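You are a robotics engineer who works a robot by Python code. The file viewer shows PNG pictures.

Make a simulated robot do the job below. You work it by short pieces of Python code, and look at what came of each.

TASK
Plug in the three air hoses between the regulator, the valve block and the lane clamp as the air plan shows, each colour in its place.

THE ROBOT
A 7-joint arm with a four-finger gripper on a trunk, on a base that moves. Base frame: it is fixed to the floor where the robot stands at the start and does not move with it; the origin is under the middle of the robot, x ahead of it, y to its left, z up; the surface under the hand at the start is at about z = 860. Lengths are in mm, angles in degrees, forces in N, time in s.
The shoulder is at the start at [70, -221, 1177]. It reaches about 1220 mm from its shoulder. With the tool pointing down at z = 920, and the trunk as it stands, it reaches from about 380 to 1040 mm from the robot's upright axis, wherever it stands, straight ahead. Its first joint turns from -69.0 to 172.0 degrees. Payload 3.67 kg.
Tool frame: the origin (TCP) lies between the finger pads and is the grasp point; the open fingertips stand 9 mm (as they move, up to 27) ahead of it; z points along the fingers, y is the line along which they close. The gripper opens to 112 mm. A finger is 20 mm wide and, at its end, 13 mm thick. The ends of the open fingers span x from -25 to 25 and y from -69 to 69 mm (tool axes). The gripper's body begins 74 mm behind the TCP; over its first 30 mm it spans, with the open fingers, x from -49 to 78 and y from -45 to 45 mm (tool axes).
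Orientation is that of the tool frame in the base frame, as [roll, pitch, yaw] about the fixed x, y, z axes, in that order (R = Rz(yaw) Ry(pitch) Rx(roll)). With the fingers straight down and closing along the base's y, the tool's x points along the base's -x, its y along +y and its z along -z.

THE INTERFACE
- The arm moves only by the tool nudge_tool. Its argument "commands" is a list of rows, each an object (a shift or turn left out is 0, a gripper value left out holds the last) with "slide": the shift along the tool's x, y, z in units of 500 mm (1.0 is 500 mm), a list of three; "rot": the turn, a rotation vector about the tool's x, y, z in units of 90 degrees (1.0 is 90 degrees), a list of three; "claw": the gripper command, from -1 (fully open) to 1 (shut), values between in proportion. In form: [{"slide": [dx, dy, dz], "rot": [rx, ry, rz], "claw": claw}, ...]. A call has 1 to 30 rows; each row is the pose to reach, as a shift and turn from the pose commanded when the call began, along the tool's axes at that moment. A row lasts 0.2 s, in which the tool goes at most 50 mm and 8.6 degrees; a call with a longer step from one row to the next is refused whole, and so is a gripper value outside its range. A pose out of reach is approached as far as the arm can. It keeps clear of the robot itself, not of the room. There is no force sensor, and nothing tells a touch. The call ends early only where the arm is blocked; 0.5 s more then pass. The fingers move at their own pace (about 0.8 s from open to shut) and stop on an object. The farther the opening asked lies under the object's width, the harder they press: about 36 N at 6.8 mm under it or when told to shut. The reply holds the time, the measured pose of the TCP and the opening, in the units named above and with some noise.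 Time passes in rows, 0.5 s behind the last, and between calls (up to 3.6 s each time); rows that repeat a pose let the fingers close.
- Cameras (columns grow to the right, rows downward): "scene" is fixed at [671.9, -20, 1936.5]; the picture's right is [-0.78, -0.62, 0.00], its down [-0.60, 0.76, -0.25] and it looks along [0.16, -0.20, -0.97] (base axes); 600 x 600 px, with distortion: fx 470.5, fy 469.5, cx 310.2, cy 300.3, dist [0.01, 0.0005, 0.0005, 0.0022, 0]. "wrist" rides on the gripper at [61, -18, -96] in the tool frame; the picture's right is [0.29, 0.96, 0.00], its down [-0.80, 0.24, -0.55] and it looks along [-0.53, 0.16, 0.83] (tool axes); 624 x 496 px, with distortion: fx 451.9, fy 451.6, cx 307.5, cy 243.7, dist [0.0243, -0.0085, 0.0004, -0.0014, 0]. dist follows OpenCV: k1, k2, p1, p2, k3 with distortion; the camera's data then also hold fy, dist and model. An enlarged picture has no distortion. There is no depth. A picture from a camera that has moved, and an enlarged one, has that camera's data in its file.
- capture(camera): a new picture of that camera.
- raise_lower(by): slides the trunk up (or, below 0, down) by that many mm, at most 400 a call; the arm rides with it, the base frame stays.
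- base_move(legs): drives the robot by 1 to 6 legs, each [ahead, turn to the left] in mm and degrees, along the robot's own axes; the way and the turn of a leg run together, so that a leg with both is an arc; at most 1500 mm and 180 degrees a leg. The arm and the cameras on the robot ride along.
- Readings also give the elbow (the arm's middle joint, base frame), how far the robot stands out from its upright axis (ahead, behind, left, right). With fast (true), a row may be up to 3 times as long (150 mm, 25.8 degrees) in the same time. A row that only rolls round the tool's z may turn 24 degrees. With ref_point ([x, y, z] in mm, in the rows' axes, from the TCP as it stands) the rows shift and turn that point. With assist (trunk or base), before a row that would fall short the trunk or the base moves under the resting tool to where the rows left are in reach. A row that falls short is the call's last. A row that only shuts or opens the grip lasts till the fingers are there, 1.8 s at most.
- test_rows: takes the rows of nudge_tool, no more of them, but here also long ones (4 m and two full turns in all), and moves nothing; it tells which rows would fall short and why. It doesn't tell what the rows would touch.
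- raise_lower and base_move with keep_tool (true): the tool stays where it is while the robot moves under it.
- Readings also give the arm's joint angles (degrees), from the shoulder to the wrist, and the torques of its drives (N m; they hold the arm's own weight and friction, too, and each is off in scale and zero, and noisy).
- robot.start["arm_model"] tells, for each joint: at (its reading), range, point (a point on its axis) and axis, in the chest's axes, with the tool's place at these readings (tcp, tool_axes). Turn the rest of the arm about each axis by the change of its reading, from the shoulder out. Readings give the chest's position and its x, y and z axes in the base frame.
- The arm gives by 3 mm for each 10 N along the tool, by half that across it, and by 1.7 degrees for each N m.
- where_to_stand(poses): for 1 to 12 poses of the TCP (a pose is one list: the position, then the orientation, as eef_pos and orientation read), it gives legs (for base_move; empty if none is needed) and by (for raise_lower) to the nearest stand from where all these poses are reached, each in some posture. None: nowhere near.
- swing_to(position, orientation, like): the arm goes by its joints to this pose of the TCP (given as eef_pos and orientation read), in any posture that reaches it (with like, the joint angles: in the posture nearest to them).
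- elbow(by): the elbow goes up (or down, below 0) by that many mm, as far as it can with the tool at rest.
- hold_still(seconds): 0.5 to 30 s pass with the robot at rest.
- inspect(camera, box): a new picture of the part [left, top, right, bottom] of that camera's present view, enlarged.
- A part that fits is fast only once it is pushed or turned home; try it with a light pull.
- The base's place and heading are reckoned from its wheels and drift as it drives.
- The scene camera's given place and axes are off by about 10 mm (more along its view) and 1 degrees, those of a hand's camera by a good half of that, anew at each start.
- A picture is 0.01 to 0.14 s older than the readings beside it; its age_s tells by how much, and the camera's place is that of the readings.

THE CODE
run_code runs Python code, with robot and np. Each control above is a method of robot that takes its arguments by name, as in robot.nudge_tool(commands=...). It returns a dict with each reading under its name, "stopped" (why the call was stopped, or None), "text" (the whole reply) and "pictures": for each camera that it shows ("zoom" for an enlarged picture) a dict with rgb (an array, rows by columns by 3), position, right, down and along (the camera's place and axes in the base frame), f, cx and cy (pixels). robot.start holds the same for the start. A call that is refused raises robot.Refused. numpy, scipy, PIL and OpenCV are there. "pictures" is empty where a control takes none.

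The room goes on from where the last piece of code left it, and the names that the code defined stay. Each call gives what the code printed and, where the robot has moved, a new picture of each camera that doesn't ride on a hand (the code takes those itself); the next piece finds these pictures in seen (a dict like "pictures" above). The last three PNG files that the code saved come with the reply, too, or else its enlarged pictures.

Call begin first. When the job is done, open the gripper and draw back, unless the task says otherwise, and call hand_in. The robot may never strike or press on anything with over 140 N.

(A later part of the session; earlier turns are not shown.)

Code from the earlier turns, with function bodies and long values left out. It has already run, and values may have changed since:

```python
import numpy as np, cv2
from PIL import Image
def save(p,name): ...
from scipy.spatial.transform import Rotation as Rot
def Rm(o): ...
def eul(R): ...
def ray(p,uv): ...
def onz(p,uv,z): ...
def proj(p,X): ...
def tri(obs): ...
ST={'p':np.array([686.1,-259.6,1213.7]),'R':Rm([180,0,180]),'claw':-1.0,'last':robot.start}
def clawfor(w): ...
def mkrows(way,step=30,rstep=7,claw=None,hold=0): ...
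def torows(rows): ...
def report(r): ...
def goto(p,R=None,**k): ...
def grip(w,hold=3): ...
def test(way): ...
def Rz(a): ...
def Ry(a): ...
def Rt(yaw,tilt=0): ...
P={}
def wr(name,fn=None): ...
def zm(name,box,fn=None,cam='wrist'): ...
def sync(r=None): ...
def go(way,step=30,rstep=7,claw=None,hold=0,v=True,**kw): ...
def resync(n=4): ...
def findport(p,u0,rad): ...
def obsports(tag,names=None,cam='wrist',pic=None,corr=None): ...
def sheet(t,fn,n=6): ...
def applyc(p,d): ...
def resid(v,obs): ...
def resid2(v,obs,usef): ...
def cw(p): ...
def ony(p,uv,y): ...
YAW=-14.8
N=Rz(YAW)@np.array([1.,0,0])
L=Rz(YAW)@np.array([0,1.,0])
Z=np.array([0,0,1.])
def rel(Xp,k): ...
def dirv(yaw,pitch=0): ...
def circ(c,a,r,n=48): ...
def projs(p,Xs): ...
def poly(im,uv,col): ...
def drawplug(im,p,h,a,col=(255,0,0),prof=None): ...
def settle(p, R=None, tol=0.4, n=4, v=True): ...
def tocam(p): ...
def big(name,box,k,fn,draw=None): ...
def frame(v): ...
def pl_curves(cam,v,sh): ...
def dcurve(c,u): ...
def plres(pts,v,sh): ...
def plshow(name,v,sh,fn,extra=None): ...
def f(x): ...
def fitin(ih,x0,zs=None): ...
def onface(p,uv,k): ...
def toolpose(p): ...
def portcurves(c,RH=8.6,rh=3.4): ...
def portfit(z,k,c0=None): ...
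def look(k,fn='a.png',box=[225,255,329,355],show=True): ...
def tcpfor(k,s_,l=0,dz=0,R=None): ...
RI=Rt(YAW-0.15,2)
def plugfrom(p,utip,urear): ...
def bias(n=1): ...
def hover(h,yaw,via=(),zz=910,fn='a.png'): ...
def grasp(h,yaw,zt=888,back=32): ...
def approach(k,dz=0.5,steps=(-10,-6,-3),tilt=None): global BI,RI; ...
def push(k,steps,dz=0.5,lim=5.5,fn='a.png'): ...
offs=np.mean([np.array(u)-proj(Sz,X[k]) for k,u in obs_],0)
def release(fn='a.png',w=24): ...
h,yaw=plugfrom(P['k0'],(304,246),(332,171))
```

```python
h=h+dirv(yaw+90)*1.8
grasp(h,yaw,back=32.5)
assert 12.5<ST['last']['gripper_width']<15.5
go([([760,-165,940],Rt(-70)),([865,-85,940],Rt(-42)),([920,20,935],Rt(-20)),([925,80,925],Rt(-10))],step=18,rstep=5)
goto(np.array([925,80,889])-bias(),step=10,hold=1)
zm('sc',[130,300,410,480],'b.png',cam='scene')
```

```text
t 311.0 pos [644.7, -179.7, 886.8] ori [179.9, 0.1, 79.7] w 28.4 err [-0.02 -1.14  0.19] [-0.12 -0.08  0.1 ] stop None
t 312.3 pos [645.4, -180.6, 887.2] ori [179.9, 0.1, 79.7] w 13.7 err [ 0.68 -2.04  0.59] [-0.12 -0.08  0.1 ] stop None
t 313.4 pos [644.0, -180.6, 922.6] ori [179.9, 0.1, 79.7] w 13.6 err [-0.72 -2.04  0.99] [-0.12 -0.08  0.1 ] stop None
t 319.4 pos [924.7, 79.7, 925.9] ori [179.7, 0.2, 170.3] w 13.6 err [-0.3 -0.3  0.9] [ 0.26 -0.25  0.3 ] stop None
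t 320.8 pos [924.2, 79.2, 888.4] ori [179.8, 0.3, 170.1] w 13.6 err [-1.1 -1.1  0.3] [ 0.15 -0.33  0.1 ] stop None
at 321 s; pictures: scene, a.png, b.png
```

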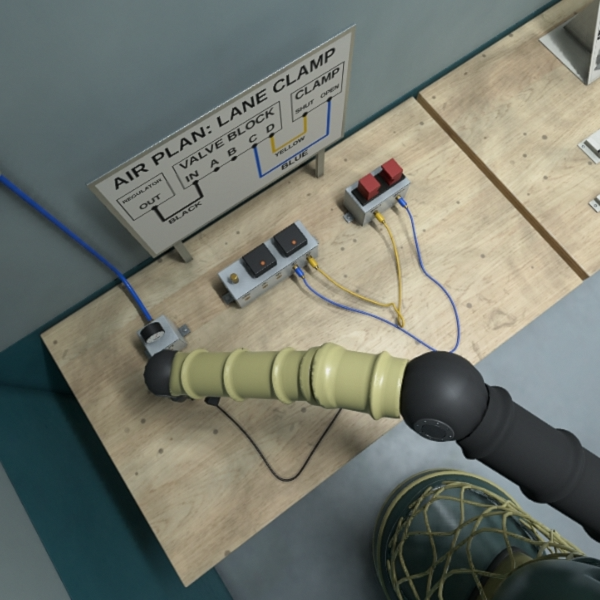

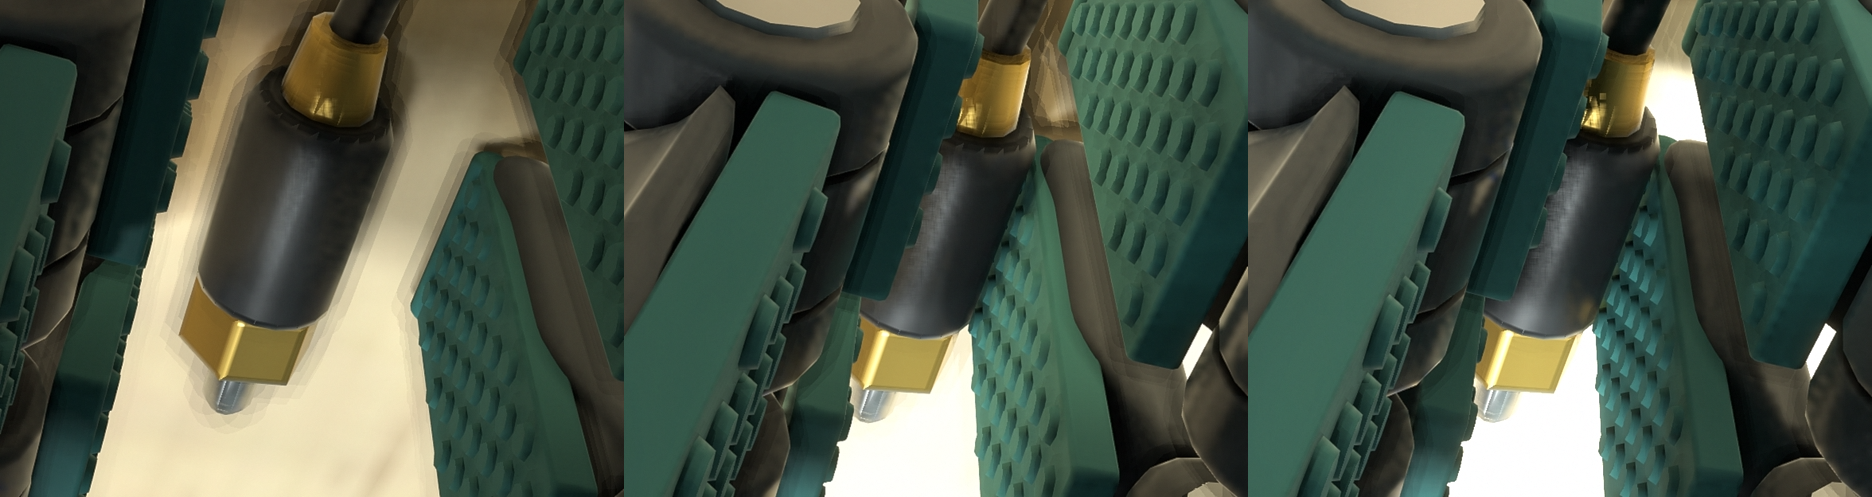

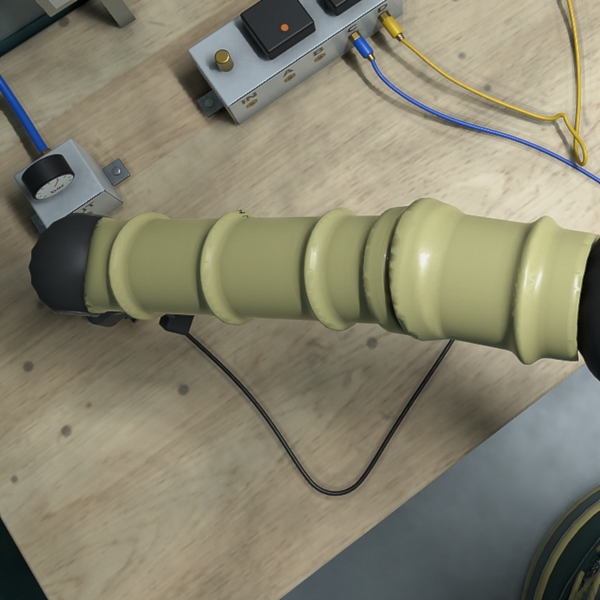

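```python
grip(30,hold=2)
goto(ST['p']+Z*70-N*10,step=15)
wr('k1','a.png')
go([([800,-50,1000],Rt(-50)),([630,-140,980],Rt(-100))],claw=-1)
p=wr('k2','c.png'); print(ST['last']['joint angles'])
```

```text
t 321.8 pos [924.4, 79.3, 887.9] ori [179.8, 0.2, 170.1] w 29.6 err [-0.9 -1.  -0.2] [ 0.16 -0.23  0.1 ] stop None
t 323.3 pos [914.6, 82.6, 957.9] ori [179.8, 0.3, 170.1] w 29.6 err [-1.03 -0.25 -0.2 ] [ 0.15 -0.33  0.1 ] stop None
t 327.1 pos [630.6, -141.0, 979.4] ori [179.7, -0.1, 80.2] w 111.7 err [ 0.6 -1.  -0.6] [ 0.05 -0.31  0.2 ] stop None
[148.8, -2.2, 8.4, 119.9, -5.1, -28.7, 112.6]
at 327 s; pictures: scene, a.png, c.png
```

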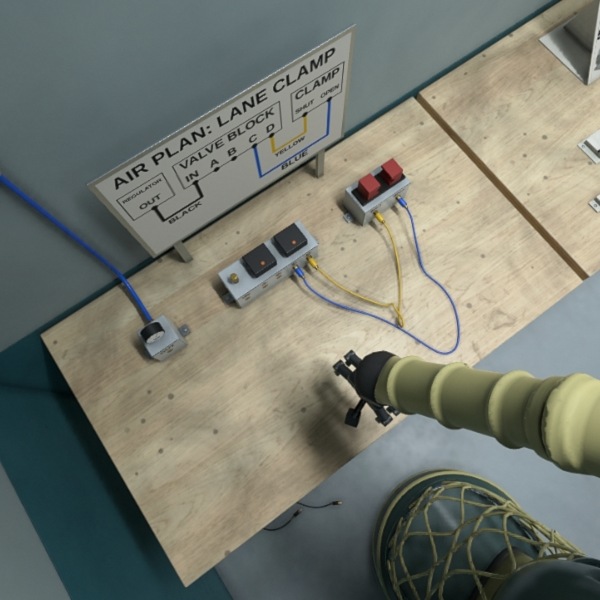

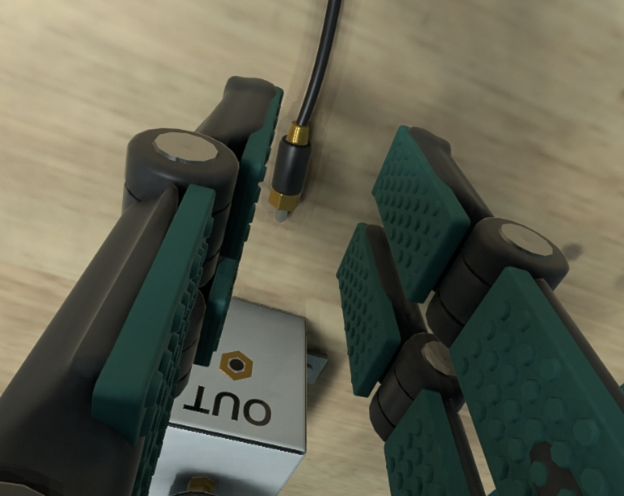

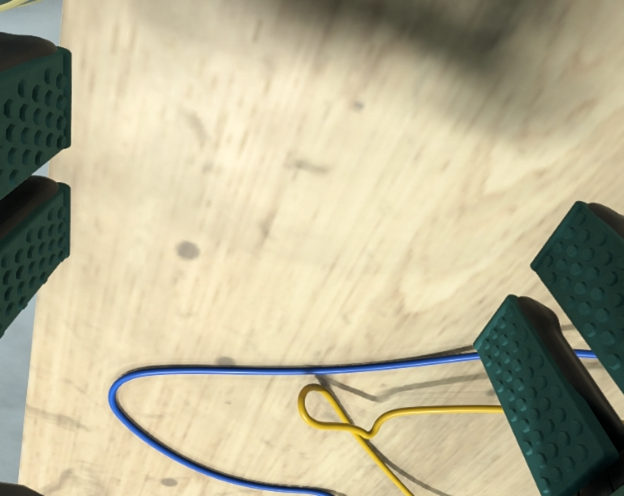

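```python
r=robot.hold_still(seconds=2)
z=zm('fl',[230,450,390,590],'a.png',cam='scene')
r=robot.capture(camera='scene'); S2=r['pictures']['scene']
for uv in [(337,503),(297,513),(265,528),(298,502)]: print(uv,onz(S2,np.array(uv)-offs/2.5,5))
for uv in [(187,586),(530,322),(378,535),(440,470)]: print(uv,onz(S2,np.array(uv)-offs/2.5,860),onz(S2,np.array(uv)-offs/2.5,200))
print(ST['last']['text'])
```

```text
(337, 503) [432.16 148.2    5.  ]
(297, 513) [529.38 270.41   5.  ]
(265, 528) [591.04 385.85   5.  ]
(298, 502) [550.67 237.9    5.  ]
(187, 586) [682.15 387.77 860.  ] [688.43 637.78 200.  ]
(530, 322) [ 426.7 -517.4  860. ] [ 276.37 -822.35  200.  ]
(378, 535) [433.63  69.58 860.  ] [287.55 124.5  200.  ]
(440, 470) [ 405.05 -116.96  860.  ] [ 241.44 -176.41  200.  ]
time: 327.1
eef_pos: [630.6, -141.0, 979.4]
orientation: [179.7, -0.1, 80.2]
gripper_width: 111.7
joint angles: [148.8, -2.2, 8.4, 119.9, -5.1, -28.7, 112.6]
joint torques: [32.1, 2.14, -3.36, -10.47, -0.4, 0.28, -0.08]
elbow: [371.8, -196.9, 1601.3]
joints allow a turn about the tool's z of: [60.0, -340.0]
trunk travel left (down, up): [-625.0, 215.0]
robot x, y, heading: [-3.4, -0.4, 0.3]
stands out: [711.0, 280.0, 300.0, 300.0]
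chest position: [-0.6, -0.8, 1177.4]
chest axes: [[1.0, 0.0001, -0.0001], [-0.0001, 1.0, 0.0003], [0.0001, -0.0003, 1.0]]
at 329 s; pictures: scene, a.png
```

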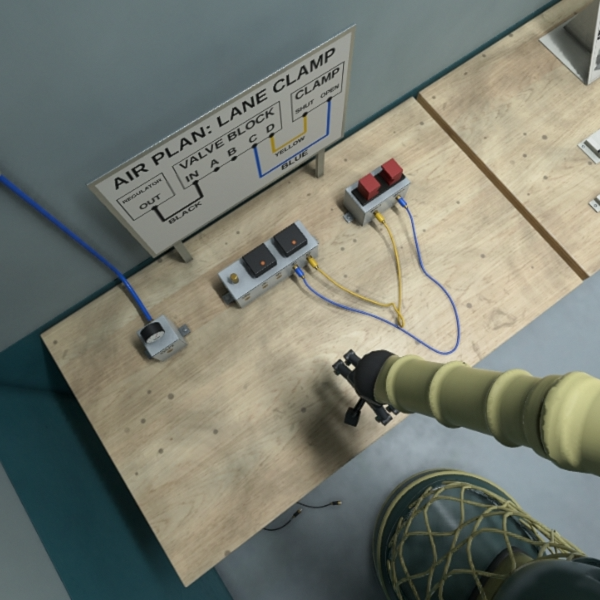

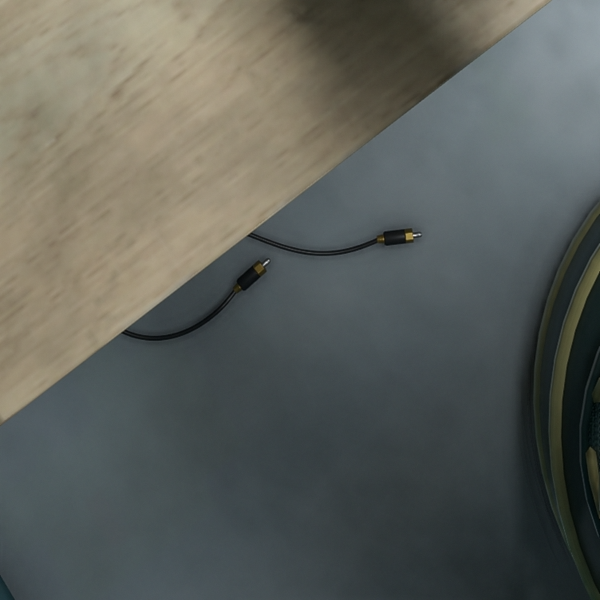

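```python
def pose(p,R): return [float(x) for x in p]+[float(x) for x in eul(R)]
print(robot.where_to_stand(poses=[pose([450,160,27],Rt(-140)),pose([450,160,200],Rt(-140))])['text'])
print(robot.where_to_stand(poses=[pose([535,290,27],Rt(-100)),pose([535,290,200],Rt(-100))])['text'])
for p in ([520,150,1000],[450,150,1000],[480,300,1000],[450,150,800]):
    print(p,test([(p,Rt(-100))]))
AM=robot.start['arm_model']
def fk(q,chest=None):
    pts=[np.array(p,float) for p in AM['point']]; ax=[np.array(a,float)/np.linalg.norm(a) for a in AM['axis']]; tcp=np.array(AM['tcp'],float); T=np.array(AM['tool_axes'],float).T
    for i in range(7):
        R=Rot.from_rotvec(ax[i]*np.radians(q[i]-AM['at'][i])).as_matrix(); c=pts[i]
        for j in range(i+1,7): pts[j]=c+R@(pts[j]-c); ax[j]=R@ax[j]
        tcp=c+R@(tcp-c); T=R@T
    return np.array(pts),tcp,T
pts,tcp,T=fk(ST['last']['joint angles']); print(pts+[0,0,1177],tcp+[0,0,1177])
```

```text
legs: []
by: -400.0
legs: []
by: -500.0
[520, 150, 1000] every row is in reach
[450, 150, 1000] every row is in reach
[480, 300, 1000] would fall short: row 1 (row 1: the arm would meet the robot's body; short by 64.0 mm and 0.0 degrees; another posture of the arm reaches the last pose; with assist the robot looks for a place from which the rows are in reach)
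[450, 150, 800] would fall short: row 1 (row 1: the arm would meet the robot's body; short by 107.0 mm and 0.0 degrees; another posture of the arm reaches the last pose; with assist the robot looks for a place from which the rows are in reach)
[[  69.8  -135.8  1177.1 ]
 [  69.82 -221.1  1177.2 ]
 [ 150.57 -215.07 1310.51]
 [ 369.8  -195.62 1602.78]
 [ 474.25 -175.31 1486.13]
 [ 628.71 -140.42 1200.7 ]
 [ 629.   -140.35 1145.7 ]] [ 629.99 -140.2   979.2 ]
at 329 s; pictures: scene
```

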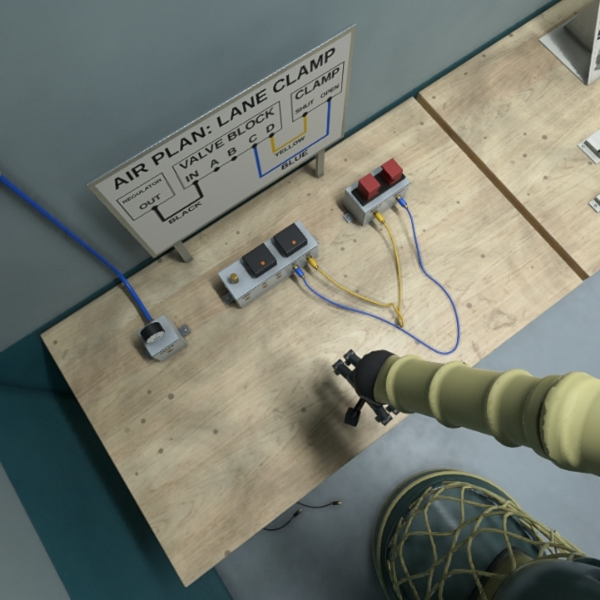

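```python
way=[([560,0,1060],Rt(-30)),([500,100,1060],Rt(40))]
print(test(way)); go(way)
wr('f0','a.png')
way=[([560,-100,1100],Rt(-40)),([580,-450,1150],Rt(-120)),([560,-550,1150],Rt(-165,25))]
print(test(way)); go(way)
wr('f1','b.png'); print(ST['last']['text'])
```

```text
every row is in reach
t 333.9 pos [498.8, 96.5, 1060.3] ori [-179.9, 0.0, -139.7] w 111.7 err [-1.2 -3.5  0.3] [-0.08 -0.06  0.3 ] stop None
every row is in reach
t 341.3 pos [560.9, -551.2, 1151.4] ori [-180.0, 24.8, 15.3] w 111.7 err [ 0.9 -1.2  1.4] [ 0.05 -0.19  0.3 ] stop None
time: 341.3
eef_pos: [560.9, -551.2, 1151.4]
orientation: [-180.0, 24.8, 15.3]
gripper_width: 111.7
joint angles: [152.2, 3.9, -32.5, 103.2, -7.0, -68.3, 135.7]
joint torques: [30.68, -14.16, -7.32, -13.51, -0.84, -0.24, -0.02]
elbow: [338.3, -279.7, 1619.5]
joints allow a turn about the tool's z of: [100.0, -360.0]
trunk travel left (down, up): [-625.0, 215.0]
robot x, y, heading: [-3.4, -0.4, 0.3]
stands out: [719.0, 280.0, 300.0, 627.0]
chest position: [-0.3, -0.8, 1177.2]
chest axes: [[1.0, 0.0, 0.0001], [0.0, 1.0, 0.0001], [-0.0001, -0.0001, 1.0]]
at 341 s; pictures: scene, a.png, b.png
```

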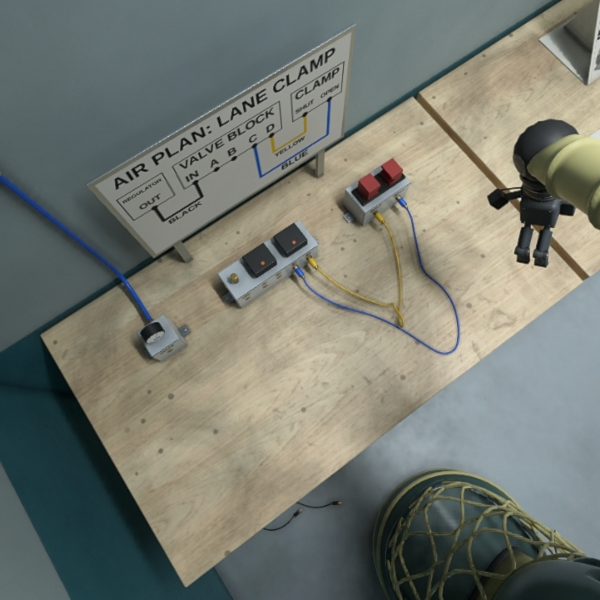

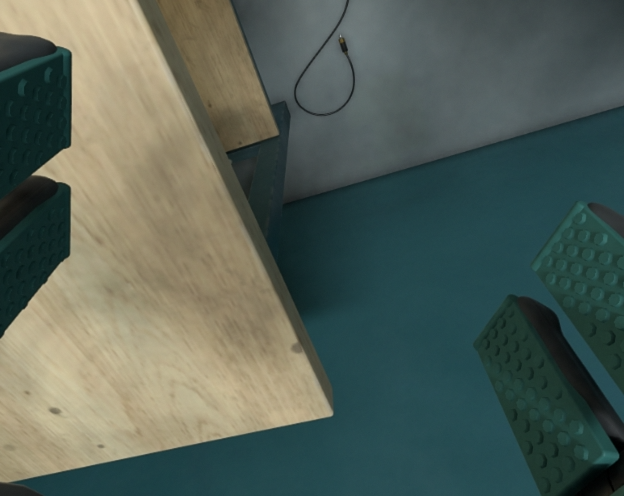

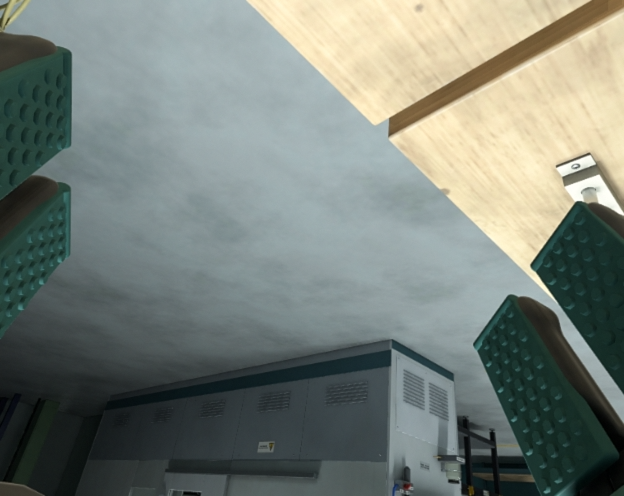

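```python
NL=lambda q: np.array([q@N,q@L,q[2]])
c=cw(P['f0'])
for n,uv,z in [('wall',(284,204),0),('wall',(624,105),0),('leg',(285,101),0),('shelf',(279,134),150),('corner',(333,414),860),('edge',(135,0),860),('plugB',(343,43),7),('h',(353,85),3),('h',(320,114),3),('h',(295,92),3),('h',(320,50),3),('h',(348,0),3)]:
    q=onz(c,uv,z); print(n,q,NL(q))
c=cw(P['f1'])
for uv in [(390,340),(110,396),(20,395),(0,0)]: print(onz(c,uv,0))
print(NL(np.array([432,148,5.])),NL(np.array([529,270,5.])))
```

```text
wall [868.84 543.45   0.  ] [701.2  747.36   0.  ]
wall [-10.43 775.42   0.  ] [-208.16  747.03    0.  ]
leg [699.24 301.89   0.  ] [598.92 470.49   0.  ]
shelf [722.8  322.47 150.  ] [616.45 496.41 150.  ]
corner [664.06 397.27 860.  ] [540.55 553.72 860.  ]
edge [564.26  19.66 860.  ] [540.52 163.15 860.  ]
plugB [508.38 263.33   7.  ] [424.25 384.45   7.  ]
h [536.08 359.81   3.  ] [426.39 484.81   3.  ]
h [642.32 376.68   3.  ] [524.79 528.26   3.  ]
h [665.25 296.43   3.  ] [567.46 456.53   3.  ]
h [561.75 247.81   3.  ] [479.81 383.09   3.  ]
h [454.56 193.92   3.  ] [389.94 303.6    3.  ]
[-1819.46 -2498.22     0.  ]
[-6308.07 -1310.93     0.  ]
[-7802.34  -240.12     0.  ]
[-554.99    8.02    0.  ]
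[379.86 253.44   5.  ] [442.48 396.17   5.  ]
at 341 s; pictures: none, as the robot has not moved
```

```python
way=[([570,-400,1120],Rt(-150)),([580,-100,1080],Rt(-150))]
print(test(way)); go(way)
r=robot.base_move(legs=[[-150,0],[0,20]]); print(r['text'])
resync(2)
p=wr('f2','a.png')
```

```text
every row is in reach
t 345.2 pos [580.5, -101.4, 1079.6] ori [179.7, 0.0, 30.2] w 111.7 err [ 0.5 -1.4 -0.4] [-0.26 -0.15  0.2 ] stop None
time: 347.8
eef_pos: [430.9, 100.5, 1079.5]
orientation: [179.8, -0.1, 50.0]
gripper_width: 111.7
joint angles: [163.3, -12.8, 7.5, 123.6, 15.8, -38.7, 148.2]
joint torques: [26.48, 10.91, -5.99, -12.19, -0.33, 0.3, -0.08]
elbow: [118.6, -12.8, 1649.5]
trunk travel left (down, up): [-625.0, 215.0]
robot x, y, heading: [-151.7, 1.3, 19.5]
stands out: [647.0, 280.0, 300.0, 302.0]
chest position: [-148.5, 0.9, 1177.8]
chest axes: [[0.9423, 0.3349, -0.0004], [-0.3349, 0.9423, 0.0001], [0.0005, 0.0, 1.0]]
at 349 s; pictures: scene, a.png
```

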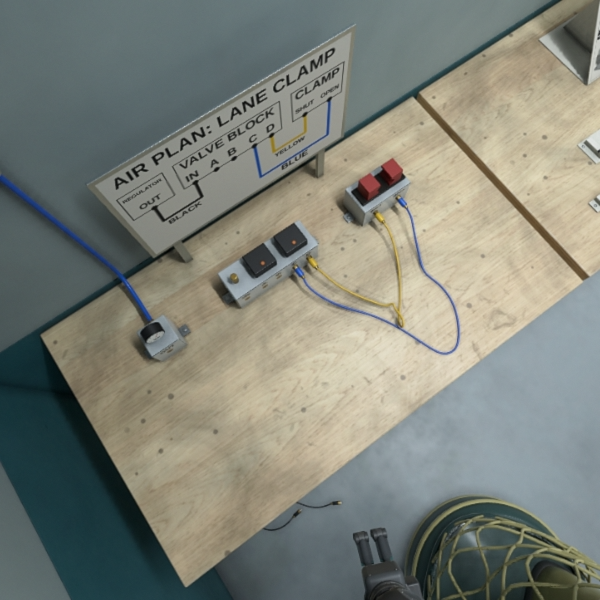

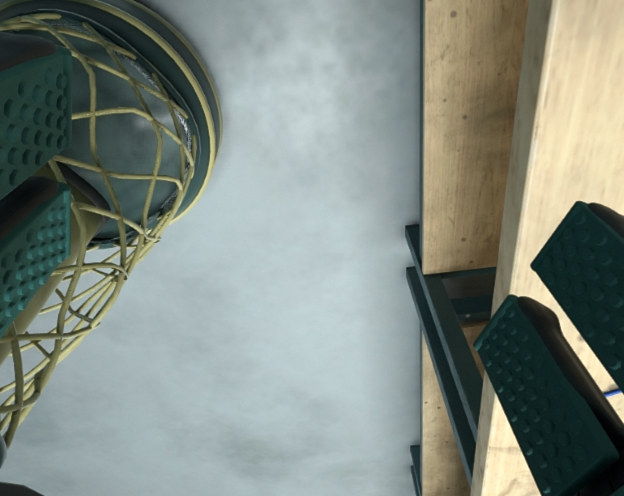

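```python
goto([420,120,1075],Rt(-125),claw=clawfor(40))
for by in (-300,-250):
    r=robot.raise_lower(by=by); print(r['eef_pos'],r['elbow'],r['stopped']); assert not r['stopped']
resync(2)
way=[([440,190,400],Rt(-125)),([440,190,250],Rt(-130))]
print(test(way+[([435,160,27],Rt(-142))]))
p=wr('f3','a.png'); print(ST['last']['text'])
```

```text
t 349.9 pos [418.1, 121.1, 1073.7] ori [179.9, 0.1, 55.0] w 40.6 err [-1.9  1.1 -1.3] [-0.14 -0.02  0.  ] stop None
[419.8, 119.8, 774.5] [120.2, -10.8, 1351.8] None
[418.7, 118.5, 524.6] [123.0, -8.9, 1103.9] None
every row is in reach
time: 358.4
eef_pos: [418.7, 118.5, 524.3]
orientation: [180.0, 0.0, 55.0]
gripper_width: 40.6
joint angles: [162.9, -13.0, 10.2, 123.6, 14.9, -37.9, 146.3]
joint torques: [25.18, 11.06, -6.0, -12.04, -0.4, 0.36, 0.1]
elbow: [123.0, -8.9, 1103.9]
trunk travel left (down, up): [-75.0, 765.0]
robot x, y, heading: [-151.7, 1.3, 19.4]
stands out: [637.0, 280.0, 300.0, 302.0]
chest position: [-149.8, 0.8, 630.2]
chest axes: [[0.9425, 0.3341, -0.0001], [-0.3341, 0.9425, 0.0002], [0.0002, -0.0001, 1.0]]
at 358 s; pictures: scene, a.png
```

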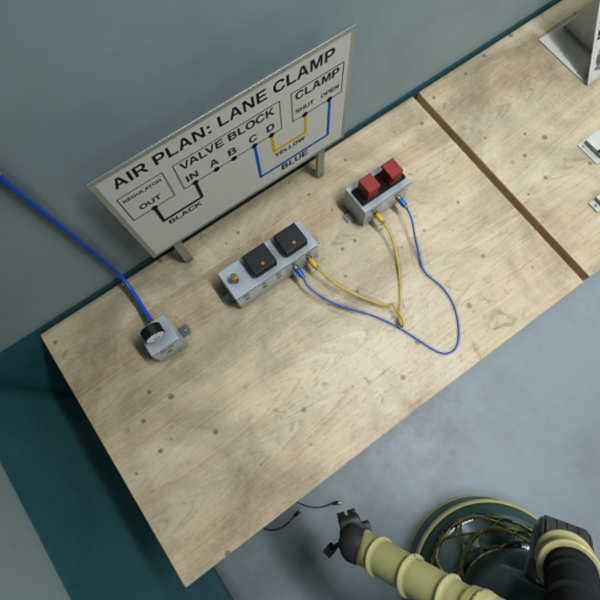

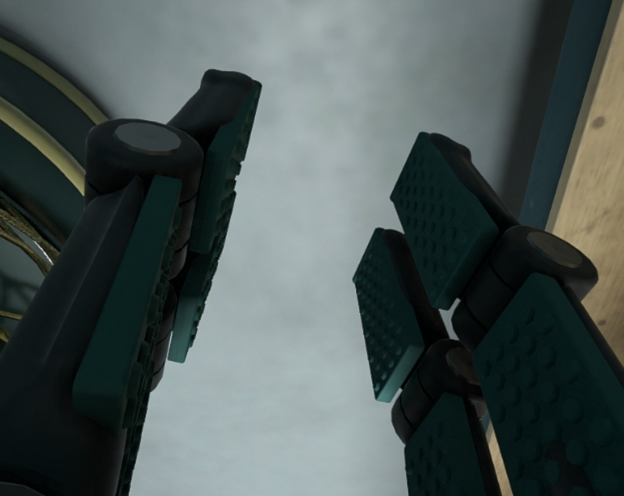

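```python
go([([445,200,400],Rt(-125)),([445,200,200],Rt(-130))],claw=clawfor(80),hold=1)
p=wr('f4','a.png'); print(ST['last']['elbow'],NL(np.array(ST['last']['elbow'])),ST['last']['joint angles'])
```

```text
t 361.5 pos [445.9, 200.2, 200.0] ori [-179.9, -0.2, 50.0] w 80.5 err [0.9 0.2 0. ] [ 0.22 -0.05  0.  ] stop None
[325.7, 120.7, 881.1] [284.06 199.89 881.1 ] [125.3, -18.9, 10.3, 110.4, 10.6, -12.7, 160.5]
at 362 s; pictures: scene, a.png
```

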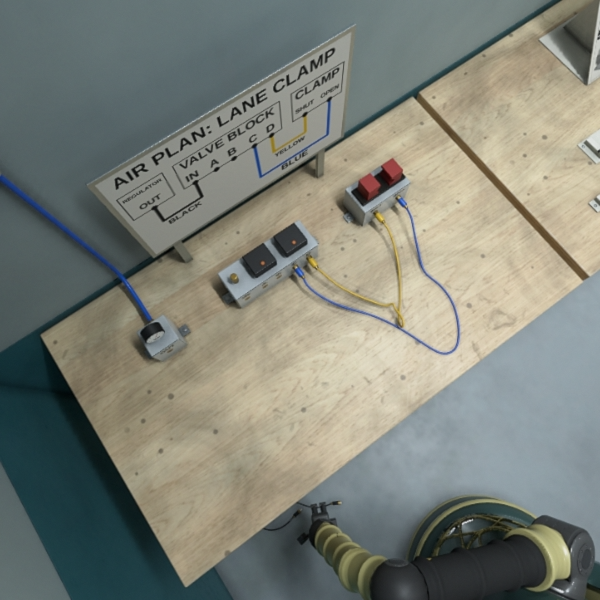

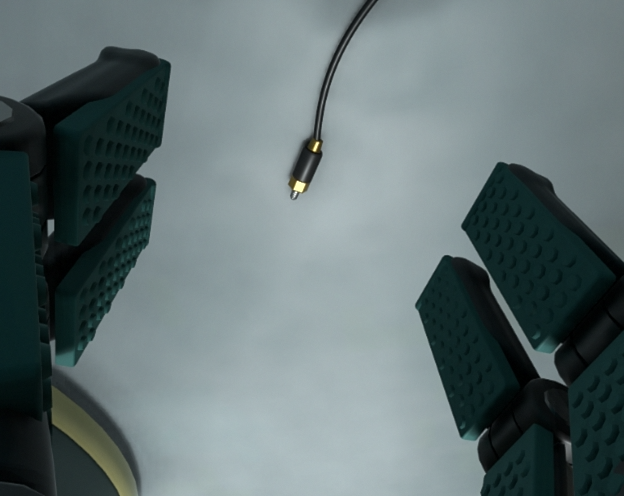

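```python
def plugfrom(p,utip,urear,z0=860):
    c=cw(p); t=onz(c,utip,z0+7); b=onz(c,urear,z0+7); d=t-b; yaw=np.degrees(np.arctan2(d[1],d[0])); a=dirv(yaw)
    h=((t-a*9)+(b+a*38))/2; print('len',np.linalg.norm(d).round(1),'h',h,'yaw',yaw.round(1)); return h,yaw
def hover(h,yaw,via=(),fn='a.png'):
    a=dirv(yaw); tcp=h-32*a; z0=h[2]-7
    go(list(via)+[([tcp[0],tcp[1],z0+90],Rt(yaw))],claw=clawfor(28),v=False)
    b0=bias(); tcp[2]=z0+50
    goto(tcp-b0*[1,1,0],step=15,hold=1)
    p=wr('hv'); u=proj(cw(p),h-12*a)
    z=zm('hvz',[u[0]-100,u[1]-85,u[0]+100,u[1]+75]); Image.fromarray(np.hstack([p['rgb'],drawplug(z['rgb'].copy(),cw(z),h,a)[:496]])).save(fn)
    tp,tR=toolpose(z); print('cam tcp',tp,'read',ST['last']['eef_pos'],'want',tcp,ST['last']['joint angles'],ST['last']['elbow'])
h,yaw=plugfrom(P['f4'],(293,198),(317,140),0)
tcp=h-32*dirv(yaw); print(test([([tcp[0],tcp[1],90],Rt(yaw)),([tcp[0],tcp[1],26],Rt(yaw))]))
hover(h,yaw)
```

```text
len 44.9 h [406.79 128.8    7.  ] yaw -134.3
every row is in reach
t 364.3 pos [428.5, 152.0, 49.4] ori [-180.0, -0.2, 45.5] w 28.5 err [ 1.21  1.21 -0.6 ] [ 0.14 -0.14 -0.19] stop None
cam tcp [429.42 151.94  50.12] read [428.5, 152.0, 49.4] want [429.14 151.7   50.  ] [108.5, -17.2, 5.4, 106.6, 17.1, -0.9, 154.9] [391.9, 123.1, 753.0]
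at 364 s; pictures: scene, a.png
```

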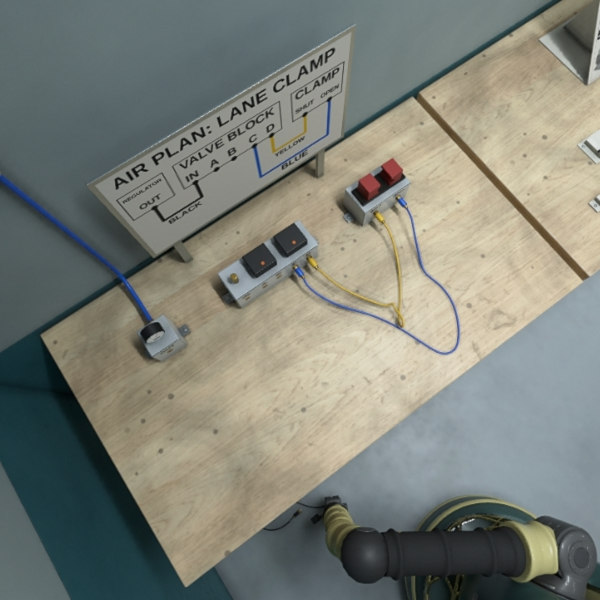

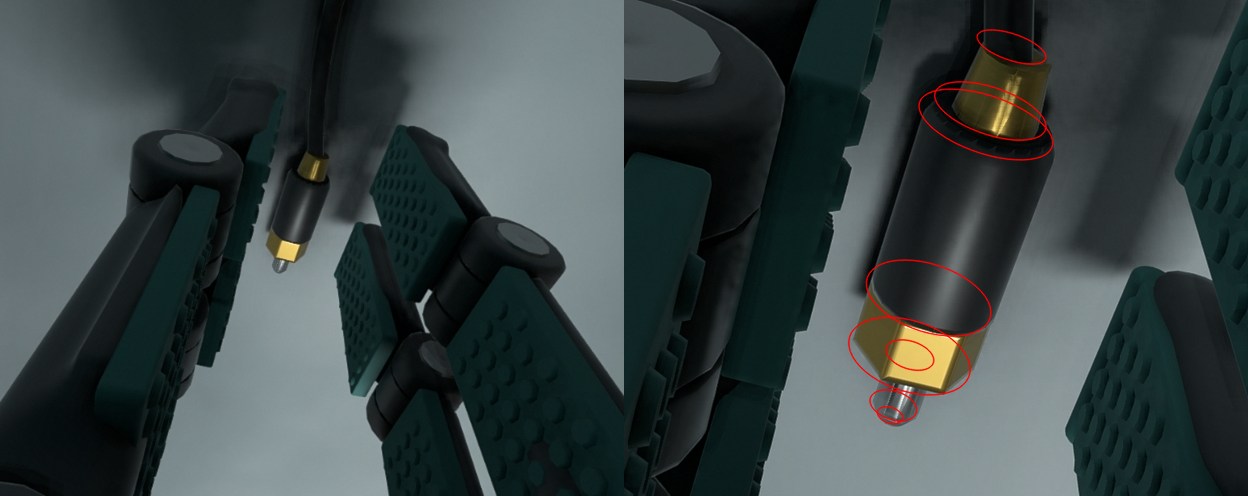

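```python
h=h+dirv(yaw)*0.8+dirv(yaw+90)*0.4
grasp(h,yaw,zt=27.7,back=32)
print(ST['last']['joint angles'])
```

```text
t 365.3 pos [428.9, 150.6, 27.6] ori [-180.0, -0.1, 45.5] w 28.5 err [ 1.7   0.94 -0.34] [ 0.07 -0.07 -0.19] stop None
t 366.6 pos [429.0, 150.7, 27.5] ori [-180.0, -0.1, 45.5] w 14.2 err [ 1.8   1.04 -0.44] [ 0.07 -0.07 -0.19] stop None
t 367.7 pos [429.1, 148.9, 62.9] ori [-180.0, -0.2, 45.5] w 14.2 err [ 1.9  -0.76 -0.04] [ 0.14 -0.14 -0.19] stop None
[110.0, -17.1, 5.7, 107.7, 18.3, -1.2, 153.7]
at 368 s; pictures: scene, a.png
```

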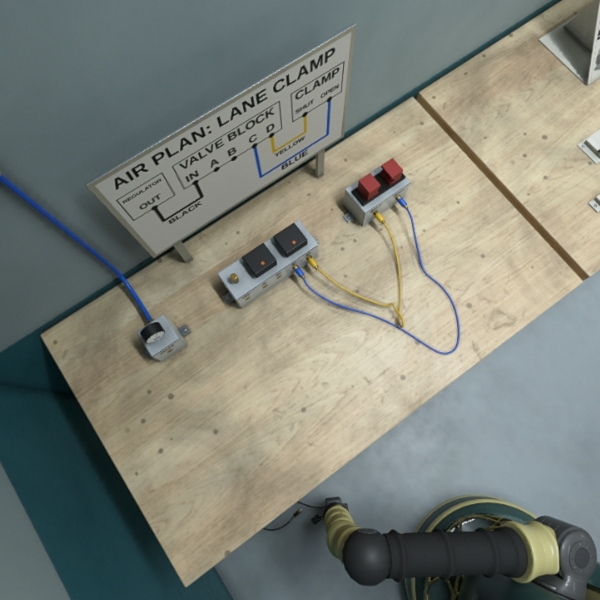

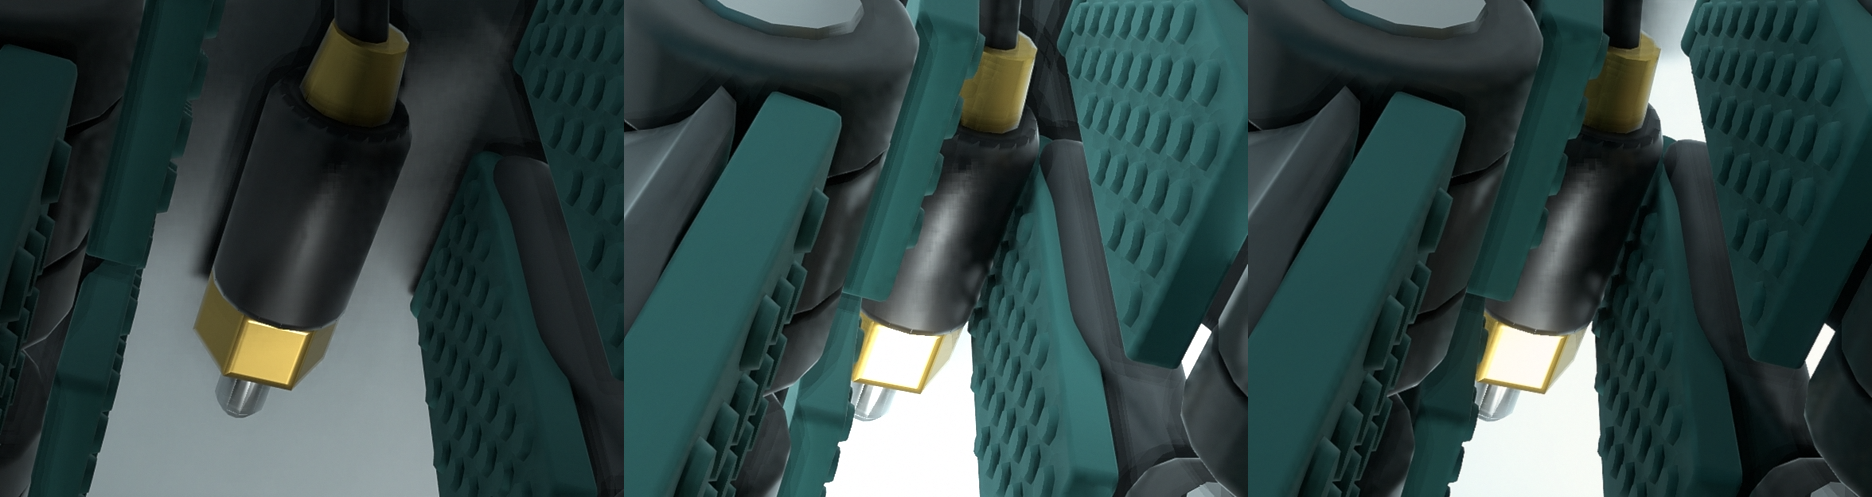

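```python
go([([440,190,250],Rt(-130)),([425,160,500],Rt(-115))],step=25)
for by in (350,350):
    r=robot.raise_lower(by=by); print(r['eef_pos'],r['elbow'],r['stopped'],r['gripper_width']); assert not r['stopped']
resync(2)
wr('w','a.png'); print(ST['last']['text'])
Rb=Rz(19.5); b0=np.array([-150,1,0])
for rel_ in ([560,-330,1570],[620,-330,1570]):
    print(b0+Rb@rel_, NL(b0+Rb@rel_), test([(b0+Rb@np.array([rel_[0],rel_[1],1300]),Rt(-30)),(b0+Rb@rel_,Rt(0))]))
```

```text
t 372.3 pos [425.2, 160.4, 499.5] ori [-180.0, 0.2, 64.8] w 14.2 err [ 0.2  0.4 -0.5] [-0.18  0.08 -0.2 ] stop None
[426.6, 160.7, 848.2] [174.7, -27.8, 1437.9] None 14.2
[424.9, 161.0, 1198.6] [176.1, -26.3, 1786.4] None 14.2
time: 383.2
eef_pos: [425.1, 161.2, 1198.8]
orientation: [-180.0, 0.2, 64.7]
gripper_width: 14.2
joint angles: [157.5, -8.3, 17.0, 120.0, 1.4, -36.2, 152.4]
joint torques: [28.65, 9.95, -3.92, -12.63, -0.43, 0.21, 0.07]
elbow: [176.1, -26.3, 1786.4]
trunk travel left (down, up): [-775.0, 65.0]
robot x, y, heading: [-151.7, 1.3, 19.4]
stands out: [662.0, 280.0, 300.0, 300.0]
chest position: [-149.6, 0.9, 1326.7]
chest axes: [[0.9425, 0.3341, -0.0002], [-0.3341, 0.9425, 0.0002], [0.0002, -0.0001, 1.0]]
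[ 488.04 -123.14 1570.  ] [ 503.3     5.61 1570.  ] every row is in reach
[ 544.59 -103.11 1570.  ] [ 552.87   39.42 1570.  ] every row is in reach
at 384 s; pictures: scene, a.png
```

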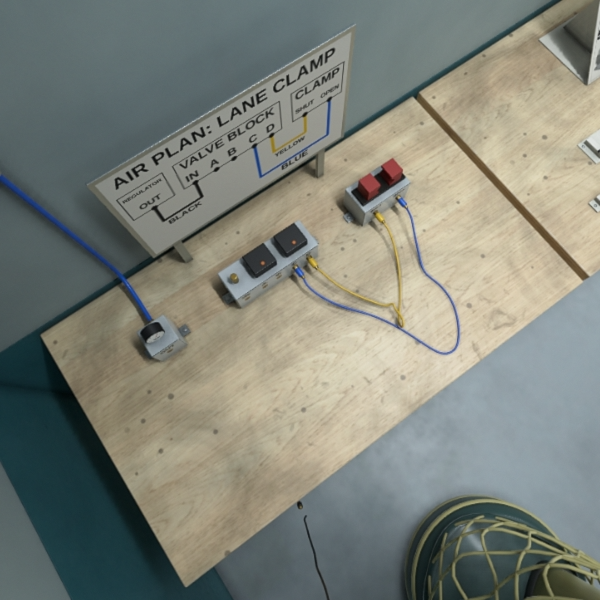

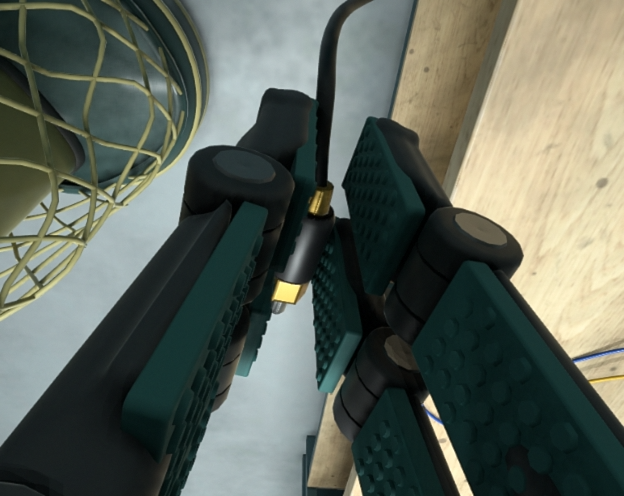

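```python
way=[([430,60,1350],Rt(-60)),([440,20,1540],Rt(0))]
print(test(way)); go(way,step=15,rstep=4,hold=5)
r=robot.hold_still(seconds=3); print(r['elbow'],r['joint angles'])
p=wr('w','a.png'); r=robot.capture(camera='scene'); S3=r['pictures']['scene']
zm('sc',[300,420,480,600],'b.png',cam='scene')
```

```text
every row is in reach
t 395.3 pos [440.1, 19.3, 1540.2] ori [179.7, -0.1, -179.9] w 14.2 err [ 0.1 -0.7  0.2] [0.3 0.1 0.1] stop None
[267.3, -425.0, 1696.1] [156.7, 41.4, 56.5, 106.4, -41.7, -94.4, 71.7]
at 399 s; pictures: scene, a.png, b.png
```

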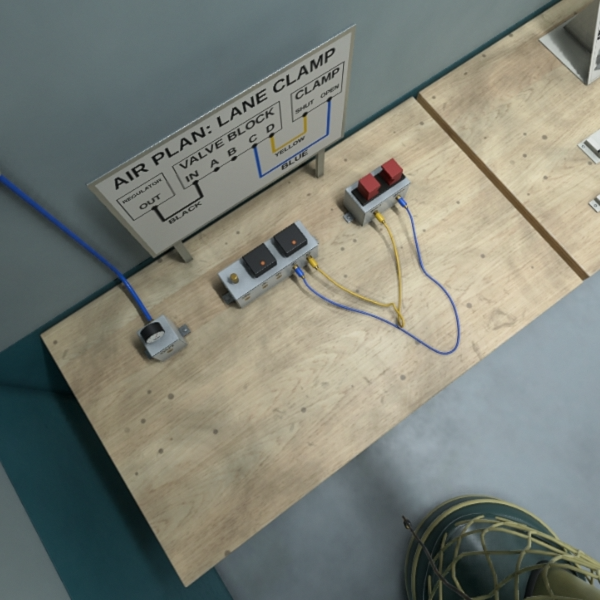

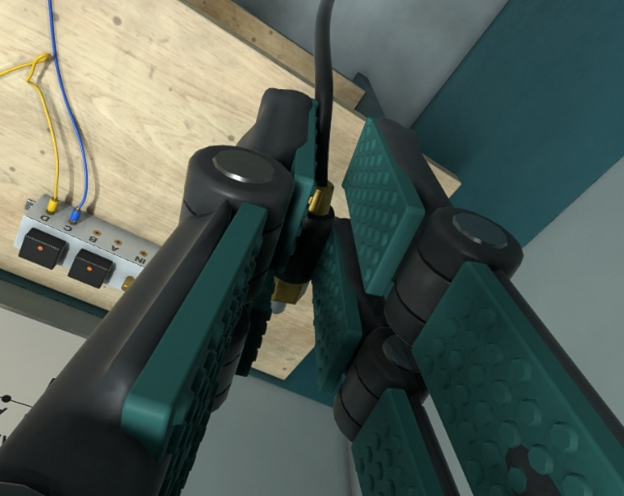

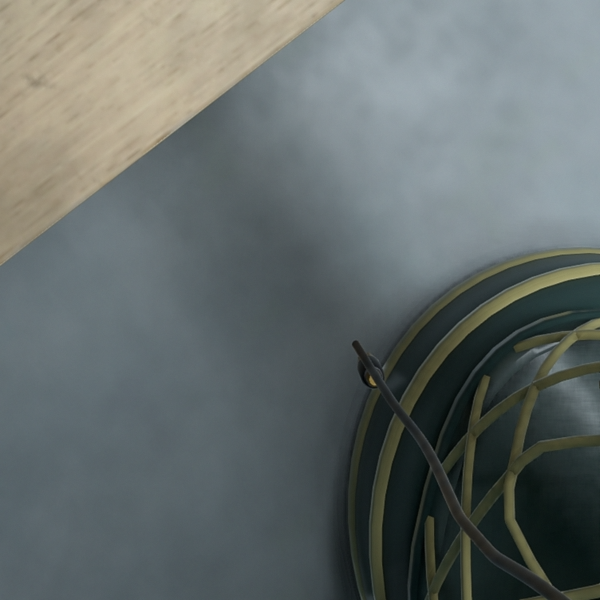

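```python
ims=[]
for i in range(4):
    r=robot.hold_still(seconds=1.3)
    ims.append(zm('sc',[365,480,465,580],cam='scene')['rgb'])
im=np.hstack(ims).astype(float); Image.fromarray(np.clip(255*(im/255)**0.6,0,255).astype(np.uint8)).save('a.png')
```

```text
at 408 s; pictures: scene
```

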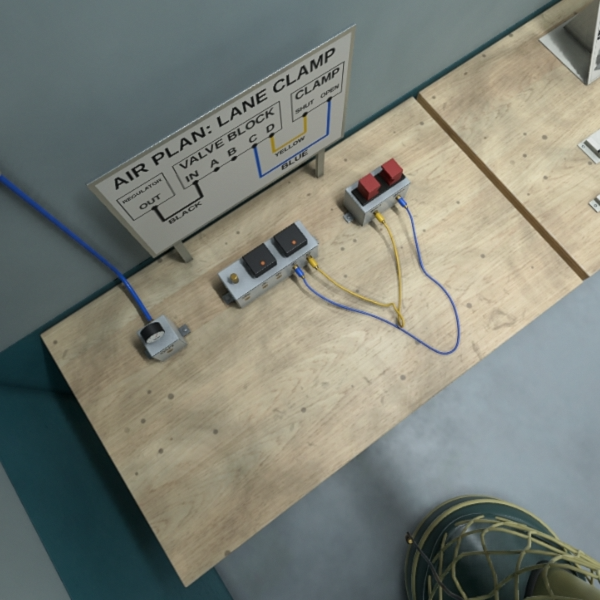

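View /workdir/runs/start0/a.png

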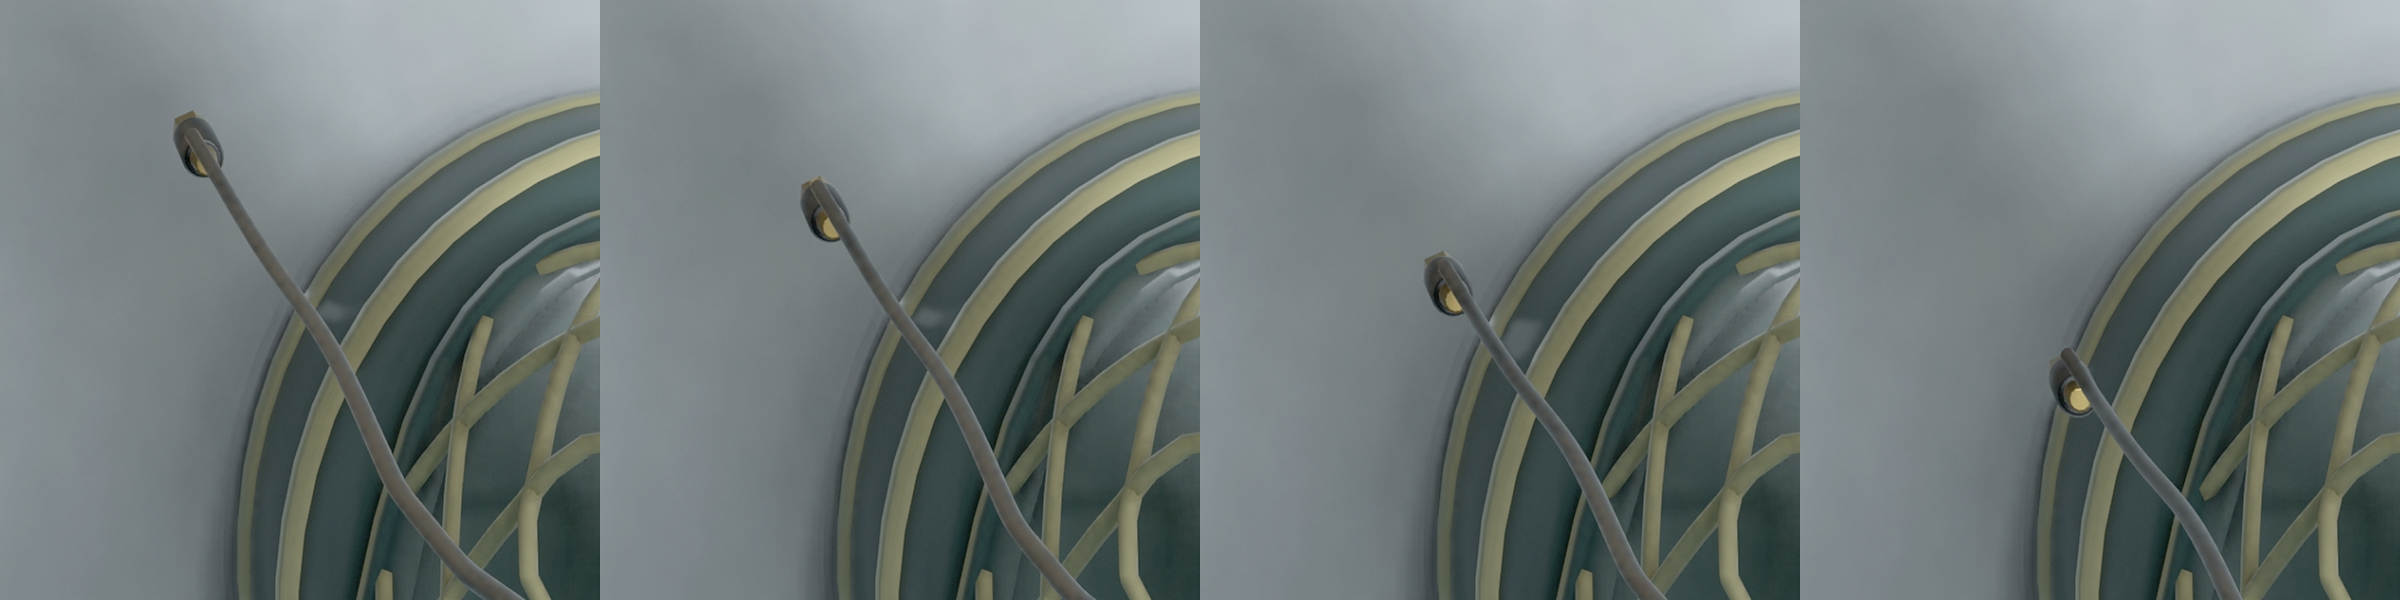

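```python
r=robot.base_move(legs=[[0,-17],[190,0]]); print(r['text'])
r=robot.hold_still(seconds=6)
resync(2)
p=wr('w','a.png')
```

```text
time: 414.8
eef_pos: [617.1, -146.5, 1539.5]
orientation: [179.7, 0.1, 162.9]
gripper_width: 14.2
joint angles: [156.8, 41.3, 56.4, 106.5, -41.8, -94.3, 71.7]
joint torques: [25.95, -17.95, 5.9, -13.59, -0.19, 0.1, -0.07]
elbow: [317.9, -520.7, 1694.5]
trunk travel left (down, up): [-775.0, 65.0]
robot x, y, heading: [47.1, 14.1, 2.4]
stands out: [621.0, 280.0, 300.0, 638.0]
chest position: [46.5, 8.4, 1326.6]
chest axes: [[0.999, 0.044, -0.0015], [-0.044, 0.999, 0.0008], [0.0015, -0.0008, 1.0]]
at 422 s; pictures: scene, a.png
```

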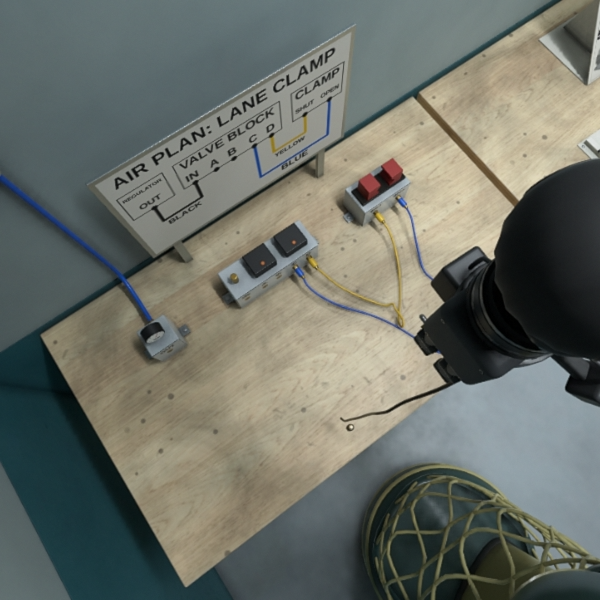

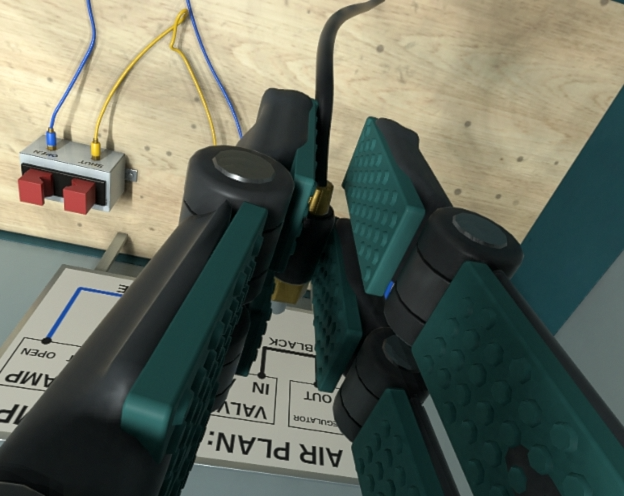

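```python
way=[([750,-60,1510],Rt(-15)),([900,80,1500],Rt(-15))]
print(test(way+[([900,80,1440],Rt(-15)),([760,40,1250],Rt(-15)),([760,-80,1020],Rt(-15)),([900,-125,930],Rt(-15))]))
go(way,step=10,hold=5)
print(ST['last']['elbow'])
p=wr('w','a.png')
```

```text
every row is in reach
t 435.7 pos [900.1, 80.3, 1498.8] ori [-179.9, -0.2, 165.0] w 14.2 err [ 0.1  0.3 -1.2] [-0.04  0.22  0.  ] stop None
[530.8, -222.6, 1653.2]
at 436 s; pictures: scene, a.png
```

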